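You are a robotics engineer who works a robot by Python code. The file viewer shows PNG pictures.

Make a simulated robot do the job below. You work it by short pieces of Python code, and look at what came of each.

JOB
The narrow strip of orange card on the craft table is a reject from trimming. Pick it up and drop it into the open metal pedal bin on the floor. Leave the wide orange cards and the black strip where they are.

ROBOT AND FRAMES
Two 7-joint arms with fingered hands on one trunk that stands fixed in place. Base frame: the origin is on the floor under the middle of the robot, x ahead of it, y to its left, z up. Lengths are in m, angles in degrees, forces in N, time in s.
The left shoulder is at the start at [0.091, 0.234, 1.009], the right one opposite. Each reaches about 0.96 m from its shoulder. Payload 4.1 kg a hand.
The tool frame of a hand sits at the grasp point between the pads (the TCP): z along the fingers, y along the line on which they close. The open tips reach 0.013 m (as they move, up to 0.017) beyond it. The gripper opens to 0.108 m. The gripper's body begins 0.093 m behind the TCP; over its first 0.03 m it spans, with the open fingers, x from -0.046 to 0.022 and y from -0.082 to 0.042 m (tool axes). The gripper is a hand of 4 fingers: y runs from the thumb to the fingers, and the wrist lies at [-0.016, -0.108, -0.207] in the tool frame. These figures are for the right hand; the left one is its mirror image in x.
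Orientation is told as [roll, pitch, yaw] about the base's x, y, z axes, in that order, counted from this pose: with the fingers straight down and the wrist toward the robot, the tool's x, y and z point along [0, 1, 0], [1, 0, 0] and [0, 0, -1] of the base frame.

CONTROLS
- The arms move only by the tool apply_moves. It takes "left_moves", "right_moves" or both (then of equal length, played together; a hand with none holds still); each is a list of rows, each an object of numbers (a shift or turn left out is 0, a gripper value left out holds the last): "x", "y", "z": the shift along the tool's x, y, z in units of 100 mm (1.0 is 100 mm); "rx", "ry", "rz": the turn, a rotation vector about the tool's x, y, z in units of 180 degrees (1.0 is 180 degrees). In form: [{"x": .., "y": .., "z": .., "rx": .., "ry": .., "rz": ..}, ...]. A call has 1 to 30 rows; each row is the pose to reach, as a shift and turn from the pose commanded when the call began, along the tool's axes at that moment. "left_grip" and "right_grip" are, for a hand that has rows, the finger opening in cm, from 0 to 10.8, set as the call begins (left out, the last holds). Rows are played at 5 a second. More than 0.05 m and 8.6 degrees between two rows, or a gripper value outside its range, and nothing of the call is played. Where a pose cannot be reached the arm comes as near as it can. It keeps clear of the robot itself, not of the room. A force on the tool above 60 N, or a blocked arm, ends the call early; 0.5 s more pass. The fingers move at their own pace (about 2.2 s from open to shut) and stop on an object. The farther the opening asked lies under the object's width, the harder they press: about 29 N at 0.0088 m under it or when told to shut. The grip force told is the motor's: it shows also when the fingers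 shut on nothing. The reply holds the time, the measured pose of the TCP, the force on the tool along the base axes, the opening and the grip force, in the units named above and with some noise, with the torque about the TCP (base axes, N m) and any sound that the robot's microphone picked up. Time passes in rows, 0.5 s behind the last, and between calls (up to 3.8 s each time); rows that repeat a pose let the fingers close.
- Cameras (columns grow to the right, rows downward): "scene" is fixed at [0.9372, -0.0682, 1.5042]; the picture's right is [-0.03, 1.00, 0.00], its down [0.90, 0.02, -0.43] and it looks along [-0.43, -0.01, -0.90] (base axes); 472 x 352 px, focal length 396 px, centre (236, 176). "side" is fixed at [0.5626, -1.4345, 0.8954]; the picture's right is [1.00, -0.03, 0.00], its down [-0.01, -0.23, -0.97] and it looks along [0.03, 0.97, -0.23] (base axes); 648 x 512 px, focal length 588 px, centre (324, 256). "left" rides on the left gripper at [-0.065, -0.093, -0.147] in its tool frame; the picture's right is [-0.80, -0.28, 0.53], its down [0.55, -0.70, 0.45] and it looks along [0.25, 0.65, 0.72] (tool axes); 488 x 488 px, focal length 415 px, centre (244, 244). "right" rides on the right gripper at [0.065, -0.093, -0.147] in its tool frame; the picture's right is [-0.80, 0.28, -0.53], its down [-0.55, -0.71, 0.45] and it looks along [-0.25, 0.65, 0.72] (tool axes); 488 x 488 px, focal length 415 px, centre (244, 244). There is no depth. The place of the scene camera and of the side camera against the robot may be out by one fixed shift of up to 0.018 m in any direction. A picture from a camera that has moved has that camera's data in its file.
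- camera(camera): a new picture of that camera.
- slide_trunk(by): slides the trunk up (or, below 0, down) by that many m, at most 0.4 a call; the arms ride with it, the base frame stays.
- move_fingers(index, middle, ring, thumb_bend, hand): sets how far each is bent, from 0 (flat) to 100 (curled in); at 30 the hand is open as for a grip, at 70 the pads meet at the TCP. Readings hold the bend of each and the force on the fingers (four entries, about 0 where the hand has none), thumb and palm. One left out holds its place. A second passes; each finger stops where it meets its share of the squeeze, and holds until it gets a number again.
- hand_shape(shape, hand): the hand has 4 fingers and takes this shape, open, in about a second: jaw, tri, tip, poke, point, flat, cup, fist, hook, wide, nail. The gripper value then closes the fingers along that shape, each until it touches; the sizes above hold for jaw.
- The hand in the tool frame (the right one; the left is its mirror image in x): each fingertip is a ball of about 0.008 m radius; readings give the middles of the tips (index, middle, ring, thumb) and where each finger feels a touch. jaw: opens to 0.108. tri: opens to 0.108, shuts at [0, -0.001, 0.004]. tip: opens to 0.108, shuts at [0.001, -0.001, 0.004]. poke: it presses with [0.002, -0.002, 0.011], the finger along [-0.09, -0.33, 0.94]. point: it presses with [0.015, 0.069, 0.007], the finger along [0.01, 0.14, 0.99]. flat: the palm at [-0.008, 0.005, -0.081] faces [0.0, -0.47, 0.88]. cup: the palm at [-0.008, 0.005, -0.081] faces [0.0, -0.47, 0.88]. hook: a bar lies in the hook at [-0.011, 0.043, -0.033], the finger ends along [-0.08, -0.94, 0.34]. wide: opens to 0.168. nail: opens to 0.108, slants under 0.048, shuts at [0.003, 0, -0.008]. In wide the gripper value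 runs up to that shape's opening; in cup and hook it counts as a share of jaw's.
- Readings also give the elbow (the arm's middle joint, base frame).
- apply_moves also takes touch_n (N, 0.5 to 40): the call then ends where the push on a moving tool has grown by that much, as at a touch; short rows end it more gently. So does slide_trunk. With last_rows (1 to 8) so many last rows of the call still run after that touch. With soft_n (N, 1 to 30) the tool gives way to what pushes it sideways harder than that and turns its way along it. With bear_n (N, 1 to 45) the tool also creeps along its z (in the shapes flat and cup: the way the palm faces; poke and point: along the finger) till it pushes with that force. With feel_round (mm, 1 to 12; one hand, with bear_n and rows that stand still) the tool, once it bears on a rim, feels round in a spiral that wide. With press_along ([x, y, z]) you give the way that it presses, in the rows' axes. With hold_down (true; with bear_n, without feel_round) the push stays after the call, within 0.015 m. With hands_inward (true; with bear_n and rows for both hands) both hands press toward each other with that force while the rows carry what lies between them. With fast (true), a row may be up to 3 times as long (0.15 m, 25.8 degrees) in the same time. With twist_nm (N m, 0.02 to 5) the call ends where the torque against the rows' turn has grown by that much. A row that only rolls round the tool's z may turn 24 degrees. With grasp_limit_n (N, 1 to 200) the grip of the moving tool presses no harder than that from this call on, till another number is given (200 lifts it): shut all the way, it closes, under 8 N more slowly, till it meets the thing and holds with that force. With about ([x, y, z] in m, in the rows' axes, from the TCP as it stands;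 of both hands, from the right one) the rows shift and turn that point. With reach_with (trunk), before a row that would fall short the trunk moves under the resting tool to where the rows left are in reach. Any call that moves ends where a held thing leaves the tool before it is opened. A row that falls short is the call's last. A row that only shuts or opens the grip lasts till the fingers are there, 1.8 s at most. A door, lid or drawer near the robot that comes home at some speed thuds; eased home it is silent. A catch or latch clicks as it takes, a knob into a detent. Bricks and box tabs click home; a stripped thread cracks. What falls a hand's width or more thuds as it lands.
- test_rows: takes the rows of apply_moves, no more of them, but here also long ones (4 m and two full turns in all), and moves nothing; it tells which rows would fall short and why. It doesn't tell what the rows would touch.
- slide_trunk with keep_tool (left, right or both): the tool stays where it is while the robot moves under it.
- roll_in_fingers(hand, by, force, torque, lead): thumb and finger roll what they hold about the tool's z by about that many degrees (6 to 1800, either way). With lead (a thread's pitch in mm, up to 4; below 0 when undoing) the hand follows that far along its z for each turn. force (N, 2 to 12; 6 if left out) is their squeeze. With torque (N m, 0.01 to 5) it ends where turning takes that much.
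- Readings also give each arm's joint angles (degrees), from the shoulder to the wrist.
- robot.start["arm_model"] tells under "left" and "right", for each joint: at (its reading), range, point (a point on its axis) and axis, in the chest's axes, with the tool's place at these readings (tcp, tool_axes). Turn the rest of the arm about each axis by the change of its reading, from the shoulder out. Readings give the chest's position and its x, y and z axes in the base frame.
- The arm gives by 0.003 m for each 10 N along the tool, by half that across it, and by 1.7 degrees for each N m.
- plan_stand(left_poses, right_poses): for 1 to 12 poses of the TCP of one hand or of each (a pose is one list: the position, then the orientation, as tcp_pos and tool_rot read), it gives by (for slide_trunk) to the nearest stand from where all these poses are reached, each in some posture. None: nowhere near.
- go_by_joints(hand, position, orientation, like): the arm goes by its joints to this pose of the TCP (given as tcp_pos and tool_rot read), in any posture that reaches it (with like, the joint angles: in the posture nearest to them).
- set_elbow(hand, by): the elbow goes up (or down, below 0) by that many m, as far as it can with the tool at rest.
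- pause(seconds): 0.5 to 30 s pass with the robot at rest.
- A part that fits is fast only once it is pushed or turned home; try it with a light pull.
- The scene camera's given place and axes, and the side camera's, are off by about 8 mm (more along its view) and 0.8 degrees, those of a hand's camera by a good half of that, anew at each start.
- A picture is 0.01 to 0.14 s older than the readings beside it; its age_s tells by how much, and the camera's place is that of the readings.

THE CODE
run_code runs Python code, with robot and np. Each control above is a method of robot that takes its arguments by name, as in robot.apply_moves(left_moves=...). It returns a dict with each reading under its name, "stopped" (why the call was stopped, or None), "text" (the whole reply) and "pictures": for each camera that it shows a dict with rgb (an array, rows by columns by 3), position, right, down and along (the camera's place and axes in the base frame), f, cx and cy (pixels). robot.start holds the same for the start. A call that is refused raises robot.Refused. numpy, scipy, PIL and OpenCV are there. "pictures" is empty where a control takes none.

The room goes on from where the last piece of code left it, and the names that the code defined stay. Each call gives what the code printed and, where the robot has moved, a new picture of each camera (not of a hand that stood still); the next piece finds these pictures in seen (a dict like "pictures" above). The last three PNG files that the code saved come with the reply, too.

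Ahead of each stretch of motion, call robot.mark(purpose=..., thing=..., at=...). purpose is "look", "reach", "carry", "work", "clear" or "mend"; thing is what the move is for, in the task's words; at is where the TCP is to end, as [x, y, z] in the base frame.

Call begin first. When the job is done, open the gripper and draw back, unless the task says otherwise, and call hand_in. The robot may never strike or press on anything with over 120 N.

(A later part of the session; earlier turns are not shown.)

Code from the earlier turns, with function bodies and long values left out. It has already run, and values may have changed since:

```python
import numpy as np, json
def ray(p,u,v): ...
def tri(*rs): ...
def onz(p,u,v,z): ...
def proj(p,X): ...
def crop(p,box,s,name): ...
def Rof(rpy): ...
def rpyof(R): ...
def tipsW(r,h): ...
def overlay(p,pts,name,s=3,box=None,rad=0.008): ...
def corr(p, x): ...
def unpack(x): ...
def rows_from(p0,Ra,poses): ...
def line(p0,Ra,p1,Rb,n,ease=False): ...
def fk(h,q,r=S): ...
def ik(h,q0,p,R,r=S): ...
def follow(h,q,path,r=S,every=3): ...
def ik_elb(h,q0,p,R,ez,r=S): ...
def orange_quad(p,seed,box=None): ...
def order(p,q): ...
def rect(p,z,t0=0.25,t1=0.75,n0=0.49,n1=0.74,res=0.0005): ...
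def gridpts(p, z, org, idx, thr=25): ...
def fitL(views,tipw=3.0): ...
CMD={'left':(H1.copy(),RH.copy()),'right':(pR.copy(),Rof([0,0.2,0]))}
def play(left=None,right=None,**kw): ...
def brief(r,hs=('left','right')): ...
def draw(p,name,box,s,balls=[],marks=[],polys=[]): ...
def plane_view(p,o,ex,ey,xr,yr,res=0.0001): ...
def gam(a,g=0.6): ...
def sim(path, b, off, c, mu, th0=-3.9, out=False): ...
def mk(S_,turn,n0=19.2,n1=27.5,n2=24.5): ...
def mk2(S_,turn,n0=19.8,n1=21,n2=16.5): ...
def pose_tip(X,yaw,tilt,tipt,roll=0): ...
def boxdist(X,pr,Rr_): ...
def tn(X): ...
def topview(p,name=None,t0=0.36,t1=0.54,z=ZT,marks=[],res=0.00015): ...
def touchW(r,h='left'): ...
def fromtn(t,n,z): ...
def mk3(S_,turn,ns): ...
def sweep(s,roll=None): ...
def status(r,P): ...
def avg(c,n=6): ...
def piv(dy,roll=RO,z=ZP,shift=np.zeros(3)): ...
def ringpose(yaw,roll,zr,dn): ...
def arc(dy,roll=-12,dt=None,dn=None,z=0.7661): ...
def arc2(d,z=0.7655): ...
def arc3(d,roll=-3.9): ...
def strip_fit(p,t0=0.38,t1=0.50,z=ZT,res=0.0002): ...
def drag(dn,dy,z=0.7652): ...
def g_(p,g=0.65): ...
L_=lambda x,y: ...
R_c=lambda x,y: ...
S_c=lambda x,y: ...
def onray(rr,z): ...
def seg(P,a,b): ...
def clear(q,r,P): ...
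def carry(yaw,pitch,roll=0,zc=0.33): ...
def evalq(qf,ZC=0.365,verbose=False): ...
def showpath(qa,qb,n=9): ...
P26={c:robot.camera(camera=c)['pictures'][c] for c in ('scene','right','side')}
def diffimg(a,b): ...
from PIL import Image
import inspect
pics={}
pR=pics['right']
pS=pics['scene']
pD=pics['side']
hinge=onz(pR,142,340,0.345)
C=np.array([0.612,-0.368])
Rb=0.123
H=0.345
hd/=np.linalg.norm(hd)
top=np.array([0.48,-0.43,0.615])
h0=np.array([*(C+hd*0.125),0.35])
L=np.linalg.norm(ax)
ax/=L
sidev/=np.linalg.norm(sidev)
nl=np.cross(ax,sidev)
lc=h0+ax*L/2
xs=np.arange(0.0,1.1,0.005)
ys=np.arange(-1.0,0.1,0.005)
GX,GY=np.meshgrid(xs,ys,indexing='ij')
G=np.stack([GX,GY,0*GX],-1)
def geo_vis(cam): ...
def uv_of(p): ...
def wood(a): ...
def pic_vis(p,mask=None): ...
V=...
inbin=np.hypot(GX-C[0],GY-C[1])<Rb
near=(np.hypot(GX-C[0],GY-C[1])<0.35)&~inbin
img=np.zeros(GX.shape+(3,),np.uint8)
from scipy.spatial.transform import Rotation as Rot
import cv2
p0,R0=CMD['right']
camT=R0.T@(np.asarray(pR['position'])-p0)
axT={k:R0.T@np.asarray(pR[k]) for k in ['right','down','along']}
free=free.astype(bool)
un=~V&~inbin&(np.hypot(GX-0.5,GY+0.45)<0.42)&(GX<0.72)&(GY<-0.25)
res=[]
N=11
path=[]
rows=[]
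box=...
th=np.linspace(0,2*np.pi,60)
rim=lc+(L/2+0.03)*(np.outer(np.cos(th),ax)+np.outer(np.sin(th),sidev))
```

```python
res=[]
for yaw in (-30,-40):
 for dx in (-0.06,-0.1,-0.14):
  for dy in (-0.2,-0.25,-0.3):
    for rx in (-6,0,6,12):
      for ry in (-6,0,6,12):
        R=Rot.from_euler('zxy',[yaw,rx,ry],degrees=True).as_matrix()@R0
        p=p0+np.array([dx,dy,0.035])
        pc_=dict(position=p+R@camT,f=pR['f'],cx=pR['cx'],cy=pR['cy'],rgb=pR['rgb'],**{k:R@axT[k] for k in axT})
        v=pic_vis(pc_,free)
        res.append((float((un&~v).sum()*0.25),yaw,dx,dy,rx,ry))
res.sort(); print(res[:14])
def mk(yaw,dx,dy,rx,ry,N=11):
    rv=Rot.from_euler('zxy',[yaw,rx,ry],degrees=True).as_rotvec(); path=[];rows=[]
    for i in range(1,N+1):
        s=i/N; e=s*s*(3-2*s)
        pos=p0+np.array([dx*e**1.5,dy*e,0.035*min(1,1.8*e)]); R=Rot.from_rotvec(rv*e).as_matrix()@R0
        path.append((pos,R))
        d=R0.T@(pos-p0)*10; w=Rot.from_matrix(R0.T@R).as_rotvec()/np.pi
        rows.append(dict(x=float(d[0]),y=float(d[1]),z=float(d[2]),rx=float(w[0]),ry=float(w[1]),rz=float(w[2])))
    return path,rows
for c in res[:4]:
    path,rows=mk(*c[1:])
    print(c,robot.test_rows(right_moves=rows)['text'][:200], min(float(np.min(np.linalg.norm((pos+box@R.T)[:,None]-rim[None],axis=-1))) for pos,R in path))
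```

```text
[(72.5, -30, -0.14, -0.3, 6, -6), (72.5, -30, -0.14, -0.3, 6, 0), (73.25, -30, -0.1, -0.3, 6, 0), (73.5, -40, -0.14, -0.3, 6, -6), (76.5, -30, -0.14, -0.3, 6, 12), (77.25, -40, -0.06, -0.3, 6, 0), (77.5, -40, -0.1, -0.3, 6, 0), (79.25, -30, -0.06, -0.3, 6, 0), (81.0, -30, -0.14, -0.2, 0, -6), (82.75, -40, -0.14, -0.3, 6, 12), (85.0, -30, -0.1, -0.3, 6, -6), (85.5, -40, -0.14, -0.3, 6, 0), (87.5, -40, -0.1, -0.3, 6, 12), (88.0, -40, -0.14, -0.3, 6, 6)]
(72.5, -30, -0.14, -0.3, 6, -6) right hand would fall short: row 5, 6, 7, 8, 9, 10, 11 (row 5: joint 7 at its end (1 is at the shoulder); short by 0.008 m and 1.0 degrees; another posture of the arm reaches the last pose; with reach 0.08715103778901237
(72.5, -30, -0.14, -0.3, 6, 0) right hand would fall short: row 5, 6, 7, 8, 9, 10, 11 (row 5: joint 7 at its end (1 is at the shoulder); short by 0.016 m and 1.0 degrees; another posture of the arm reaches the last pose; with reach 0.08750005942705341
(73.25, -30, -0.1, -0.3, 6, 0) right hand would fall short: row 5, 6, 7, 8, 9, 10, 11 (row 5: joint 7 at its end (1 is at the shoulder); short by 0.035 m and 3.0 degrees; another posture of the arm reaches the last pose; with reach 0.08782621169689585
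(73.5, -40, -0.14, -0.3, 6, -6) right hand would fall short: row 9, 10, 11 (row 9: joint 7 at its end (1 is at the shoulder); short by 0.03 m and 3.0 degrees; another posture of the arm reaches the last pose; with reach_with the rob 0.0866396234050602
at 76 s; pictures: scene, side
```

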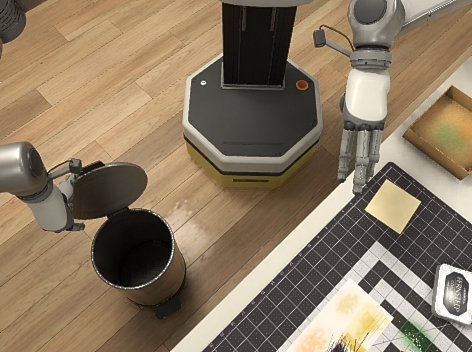

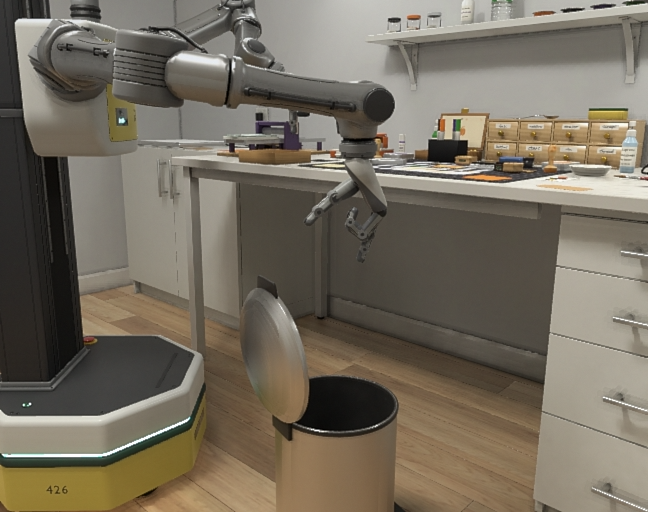

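```python
res=[]
for yaw in (-45,-55):
 for dx in (-0.1,-0.14):
  for dy in (-0.16,-0.2,-0.25):
    for rx in (-6,0,6):
      for ry in (-12,-6,0):
        R=Rot.from_euler('zxy',[yaw,rx,ry],degrees=True).as_matrix()@R0
        p=p0+np.array([dx,dy,0.035])
        pc_=dict(position=p+R@camT,f=pR['f'],cx=pR['cx'],cy=pR['cy'],rgb=pR['rgb'],**{k:R@axT[k] for k in axT})
        v=pic_vis(pc_,free)
        res.append((float((un&~v).sum()*0.25),yaw,dx,dy,rx,ry))
res.sort(); print(res[:14])
for c in res[:6]:
    path,rows=mk(*c[1:],N=12)
    print(c,robot.test_rows(right_moves=rows)['text'][:160], min(float(np.min(np.linalg.norm((pos+box@R.T)[:,None]-rim[None],axis=-1))) for pos,R in path))
```

```text
[(80.0, -55, -0.14, -0.25, 0, 0), (82.75, -55, -0.1, -0.25, 0, 0), (82.75, -45, -0.14, -0.25, 0, -6), (86.5, -45, -0.1, -0.25, 0, 0), (90.25, -45, -0.14, -0.16, -6, -6), (93.25, -45, -0.14, -0.25, 0, 0), (102.25, -55, -0.14, -0.2, -6, 0), (115.0, -45, -0.14, -0.2, -6, -6), (117.25, -45, -0.14, -0.2, 0, 0), (118.5, -55, -0.14, -0.2, -6, -6), (119.75, -45, -0.14, -0.2, -6, 0), (124.0, -55, -0.14, -0.2, 0, 0), (130.75, -55, -0.14, -0.25, -6, -6), (131.0, -55, -0.14, -0.16, -6, 0)]
(80.0, -55, -0.14, -0.25, 0, 0) every row is in reach
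right fingertips at the last pose, as now bent (base frame): [[0.491, -0.693, 0.683], [0.47, -0.685, 0.763], [0.457, -0.697, 0.772], [0.42 0.08502167863484646
(82.75, -55, -0.1, -0.25, 0, 0) every row is in reach
right fingertips at the last pose, as now bent (base frame): [[0.531, -0.693, 0.683], [0.51, -0.685, 0.763], [0.497, -0.697, 0.772], [0.46 0.08641528933974087
(82.75, -45, -0.14, -0.25, 0, -6) every row is in reach
right fingertips at the last pose, as now bent (base frame): [[0.5, -0.687, 0.687], [0.47, -0.684, 0.764], [0.459, -0.698, 0.772], [0.42,  0.0850000909435356
(86.5, -45, -0.1, -0.25, 0, 0) every row is in reach
right fingertips at the last pose, as now bent (base frame): [[0.537, -0.687, 0.683], [0.515, -0.684, 0.763], [0.504, -0.698, 0.772], [0.4 0.08720187495074067
(90.25, -45, -0.14, -0.16, -6, -6) every row is in reach
right fingertips at the last pose, as now bent (base frame): [[0.5, -0.601, 0.69], [0.47, -0.589, 0.767], [0.459, -0.602, 0.776], [0.421,  0.07830346599709408
(93.25, -45, -0.14, -0.25, 0, 0) every row is in reach
right fingertips at the last pose, as now bent (base frame): [[0.497, -0.687, 0.683], [0.475, -0.684, 0.763], [0.464, -0.698, 0.772], [0.4 0.08578430702968612
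at 76 s; pictures: scene, side
```

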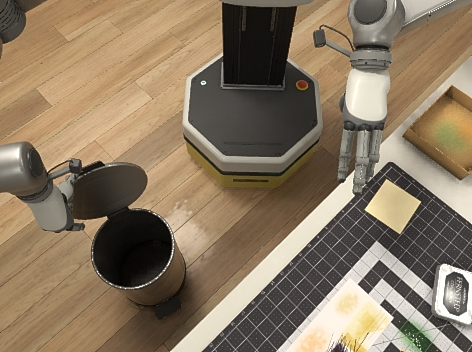

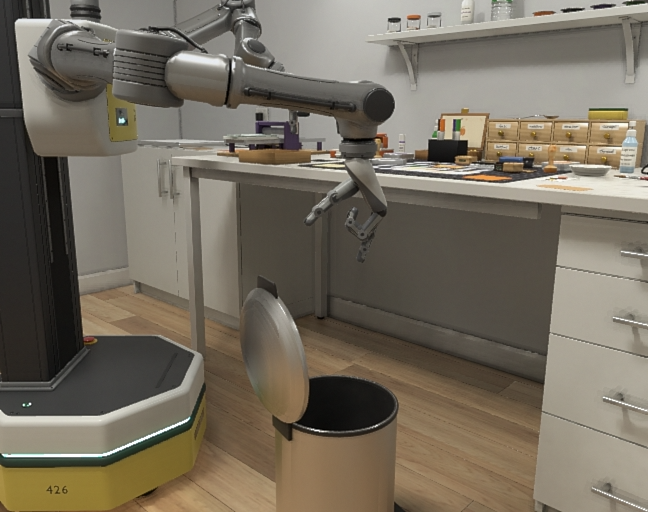

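```python
path,rows=mk(-45,-0.14,-0.25,0,-6,N=12)
robot.mark(purpose="look",thing="narrow strip of orange card (floor behind the pedal bin)",at=[float(v) for v in path[-1][0]])
r=robot.apply_moves(right_moves=rows)
CMD['right']=path[-1]
print(r['stopped']); print(r['text'][:1200])
A2=avg('right',6)
Image.fromarray(np.clip(np.asarray(A2['rgb']),0,255).astype(np.uint8)).resize((976,976),Image.LANCZOS).save('/tmp/behind.png')
S2=robot.camera(camera='scene')['pictures']['scene']
V2=V|pic_vis(A2)|pic_vis(S2)
img=np.zeros(GX.shape+(3,),np.uint8); img[V2]=(200,200,200); img[inbin]=(0,0,255); img[near&~V2]=(255,0,0)
Image.fromarray(img[::-1,::-1]).resize((880,880),Image.NEAREST).save('/tmp/cover.png')
print((near&~V2).sum()*0.25)
```

```text
None
time: 78.7
left_tcp_pos: [0.5765, 0.1328, 0.8816]
left_tool_rot: [4.4, -17.8, -7.3]
left_force: [0.1, -0.2, 0.0]
left_ft_torque: [0.03, 0.03, 0.01]
left_gripper_width: 0.1075
left_grasp_force: 0.0
left_shape: fingers
left_bend: [30.0, 10.0, 30.0, 21.0]
left_finger forces: [0.0, 0.0, 0.0, 0.0, 0.0, 0.0]
left_fingertips: [[-0.0099, 0.0607, 0.0044], [0.0107, 0.0996, -0.0084], [0.0275, 0.0619, 0.0], [0.0074, -0.0609, 0.0019]]
left_joint angles: [116.0, 64.7, -122.9, 142.6, 27.2, -66.9, 117.3]
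left_elbow: [0.3467, 0.4513, 1.2049]
right_tcp_pos: [0.4649, -0.6575, 0.7202]
right_tool_rot: [7.3, 31.4, -40.2]
right_force: [0.0, -0.4, 0.2]
right_ft_torque: [0.02, -0.01, -0.01]
right_gripper_width: 0.0994
right_grasp_force: 0.1
right_shape: tip
right_bend: [32.0, 93.0, 95.0, 34.0]
right_finger forces: [0.1, 0.0, 0.0, 0.0, 0.1, 0.0]
right_fingertips: [[0.0, 0.0575, 0.0043], [-0.0101, -0.0045, -0.0509], [-0.0269, -0.0068, -0.0594], [-0.0068, -0.0582, 0.0019]]
right_joint angles: [28.3, 98.3, -52.3, 69.9, -67.7, 62.8, -158.6]
right_elbow: [0.136, -0.6137, 1.0483]
right joints allow a turn about the tool's z of: [100.0, -10.0]
trunk travel left (down, up): [-0.501, 0.439]
chest position: [0.0038, 
164.25
at 79 s; pictures: scene, right, side, behind.png, cover.png
```

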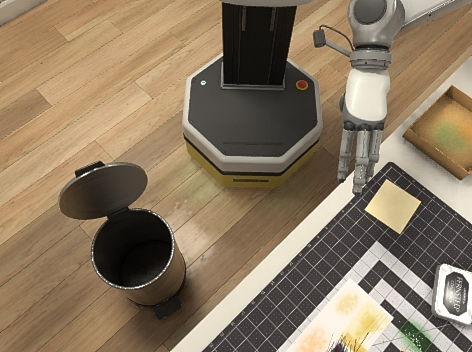

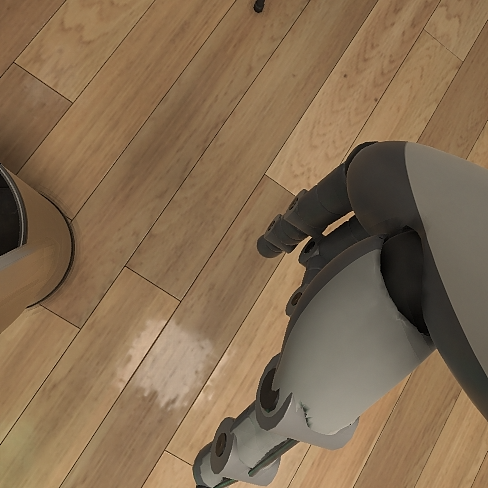

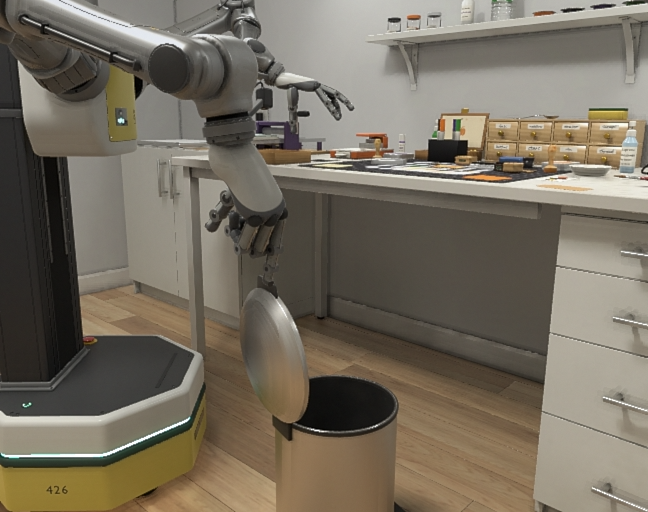

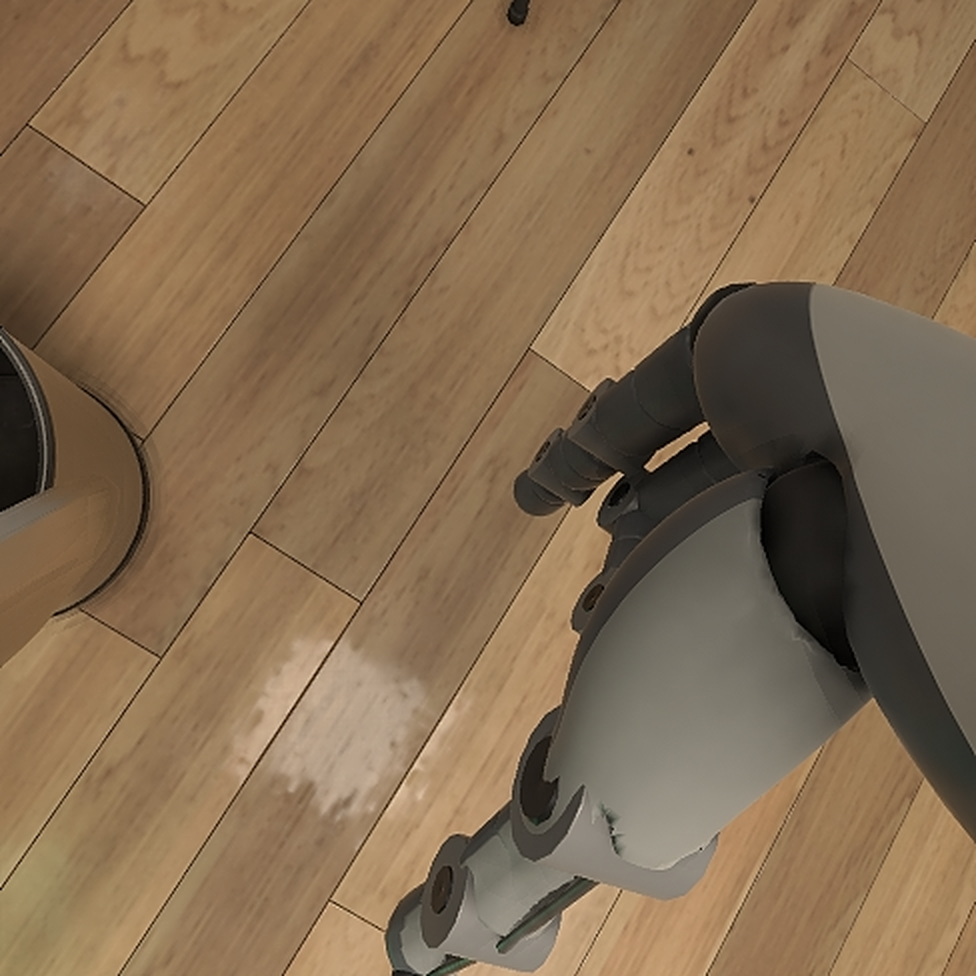

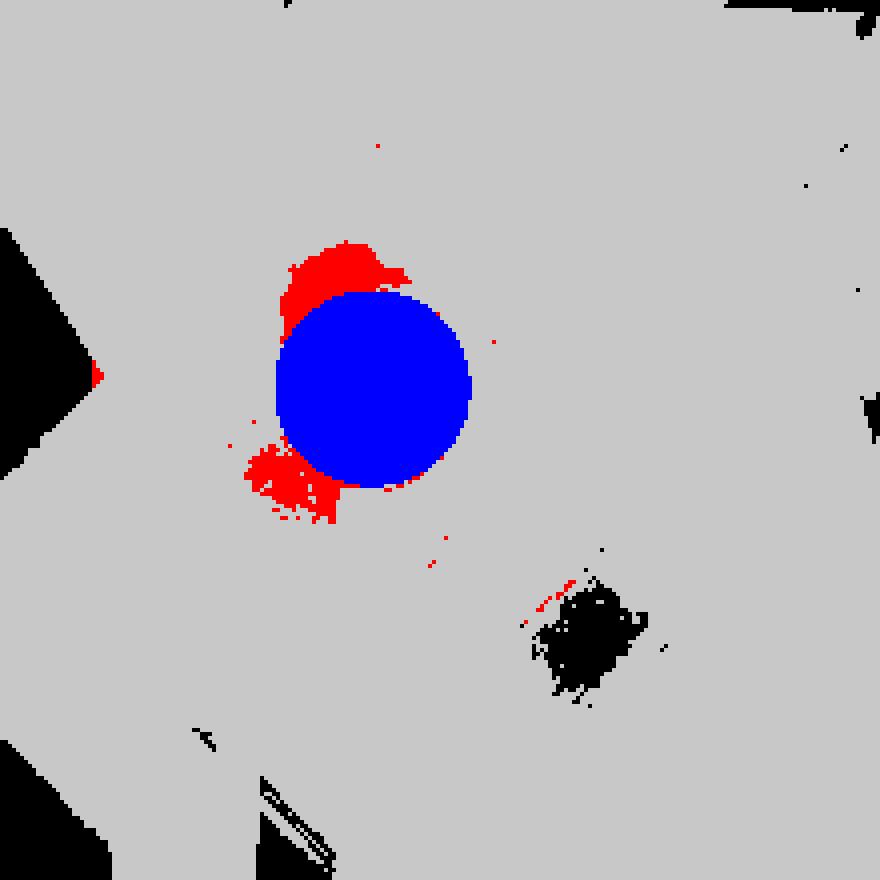

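Request:
hand_in()

```text
Handed in.
```

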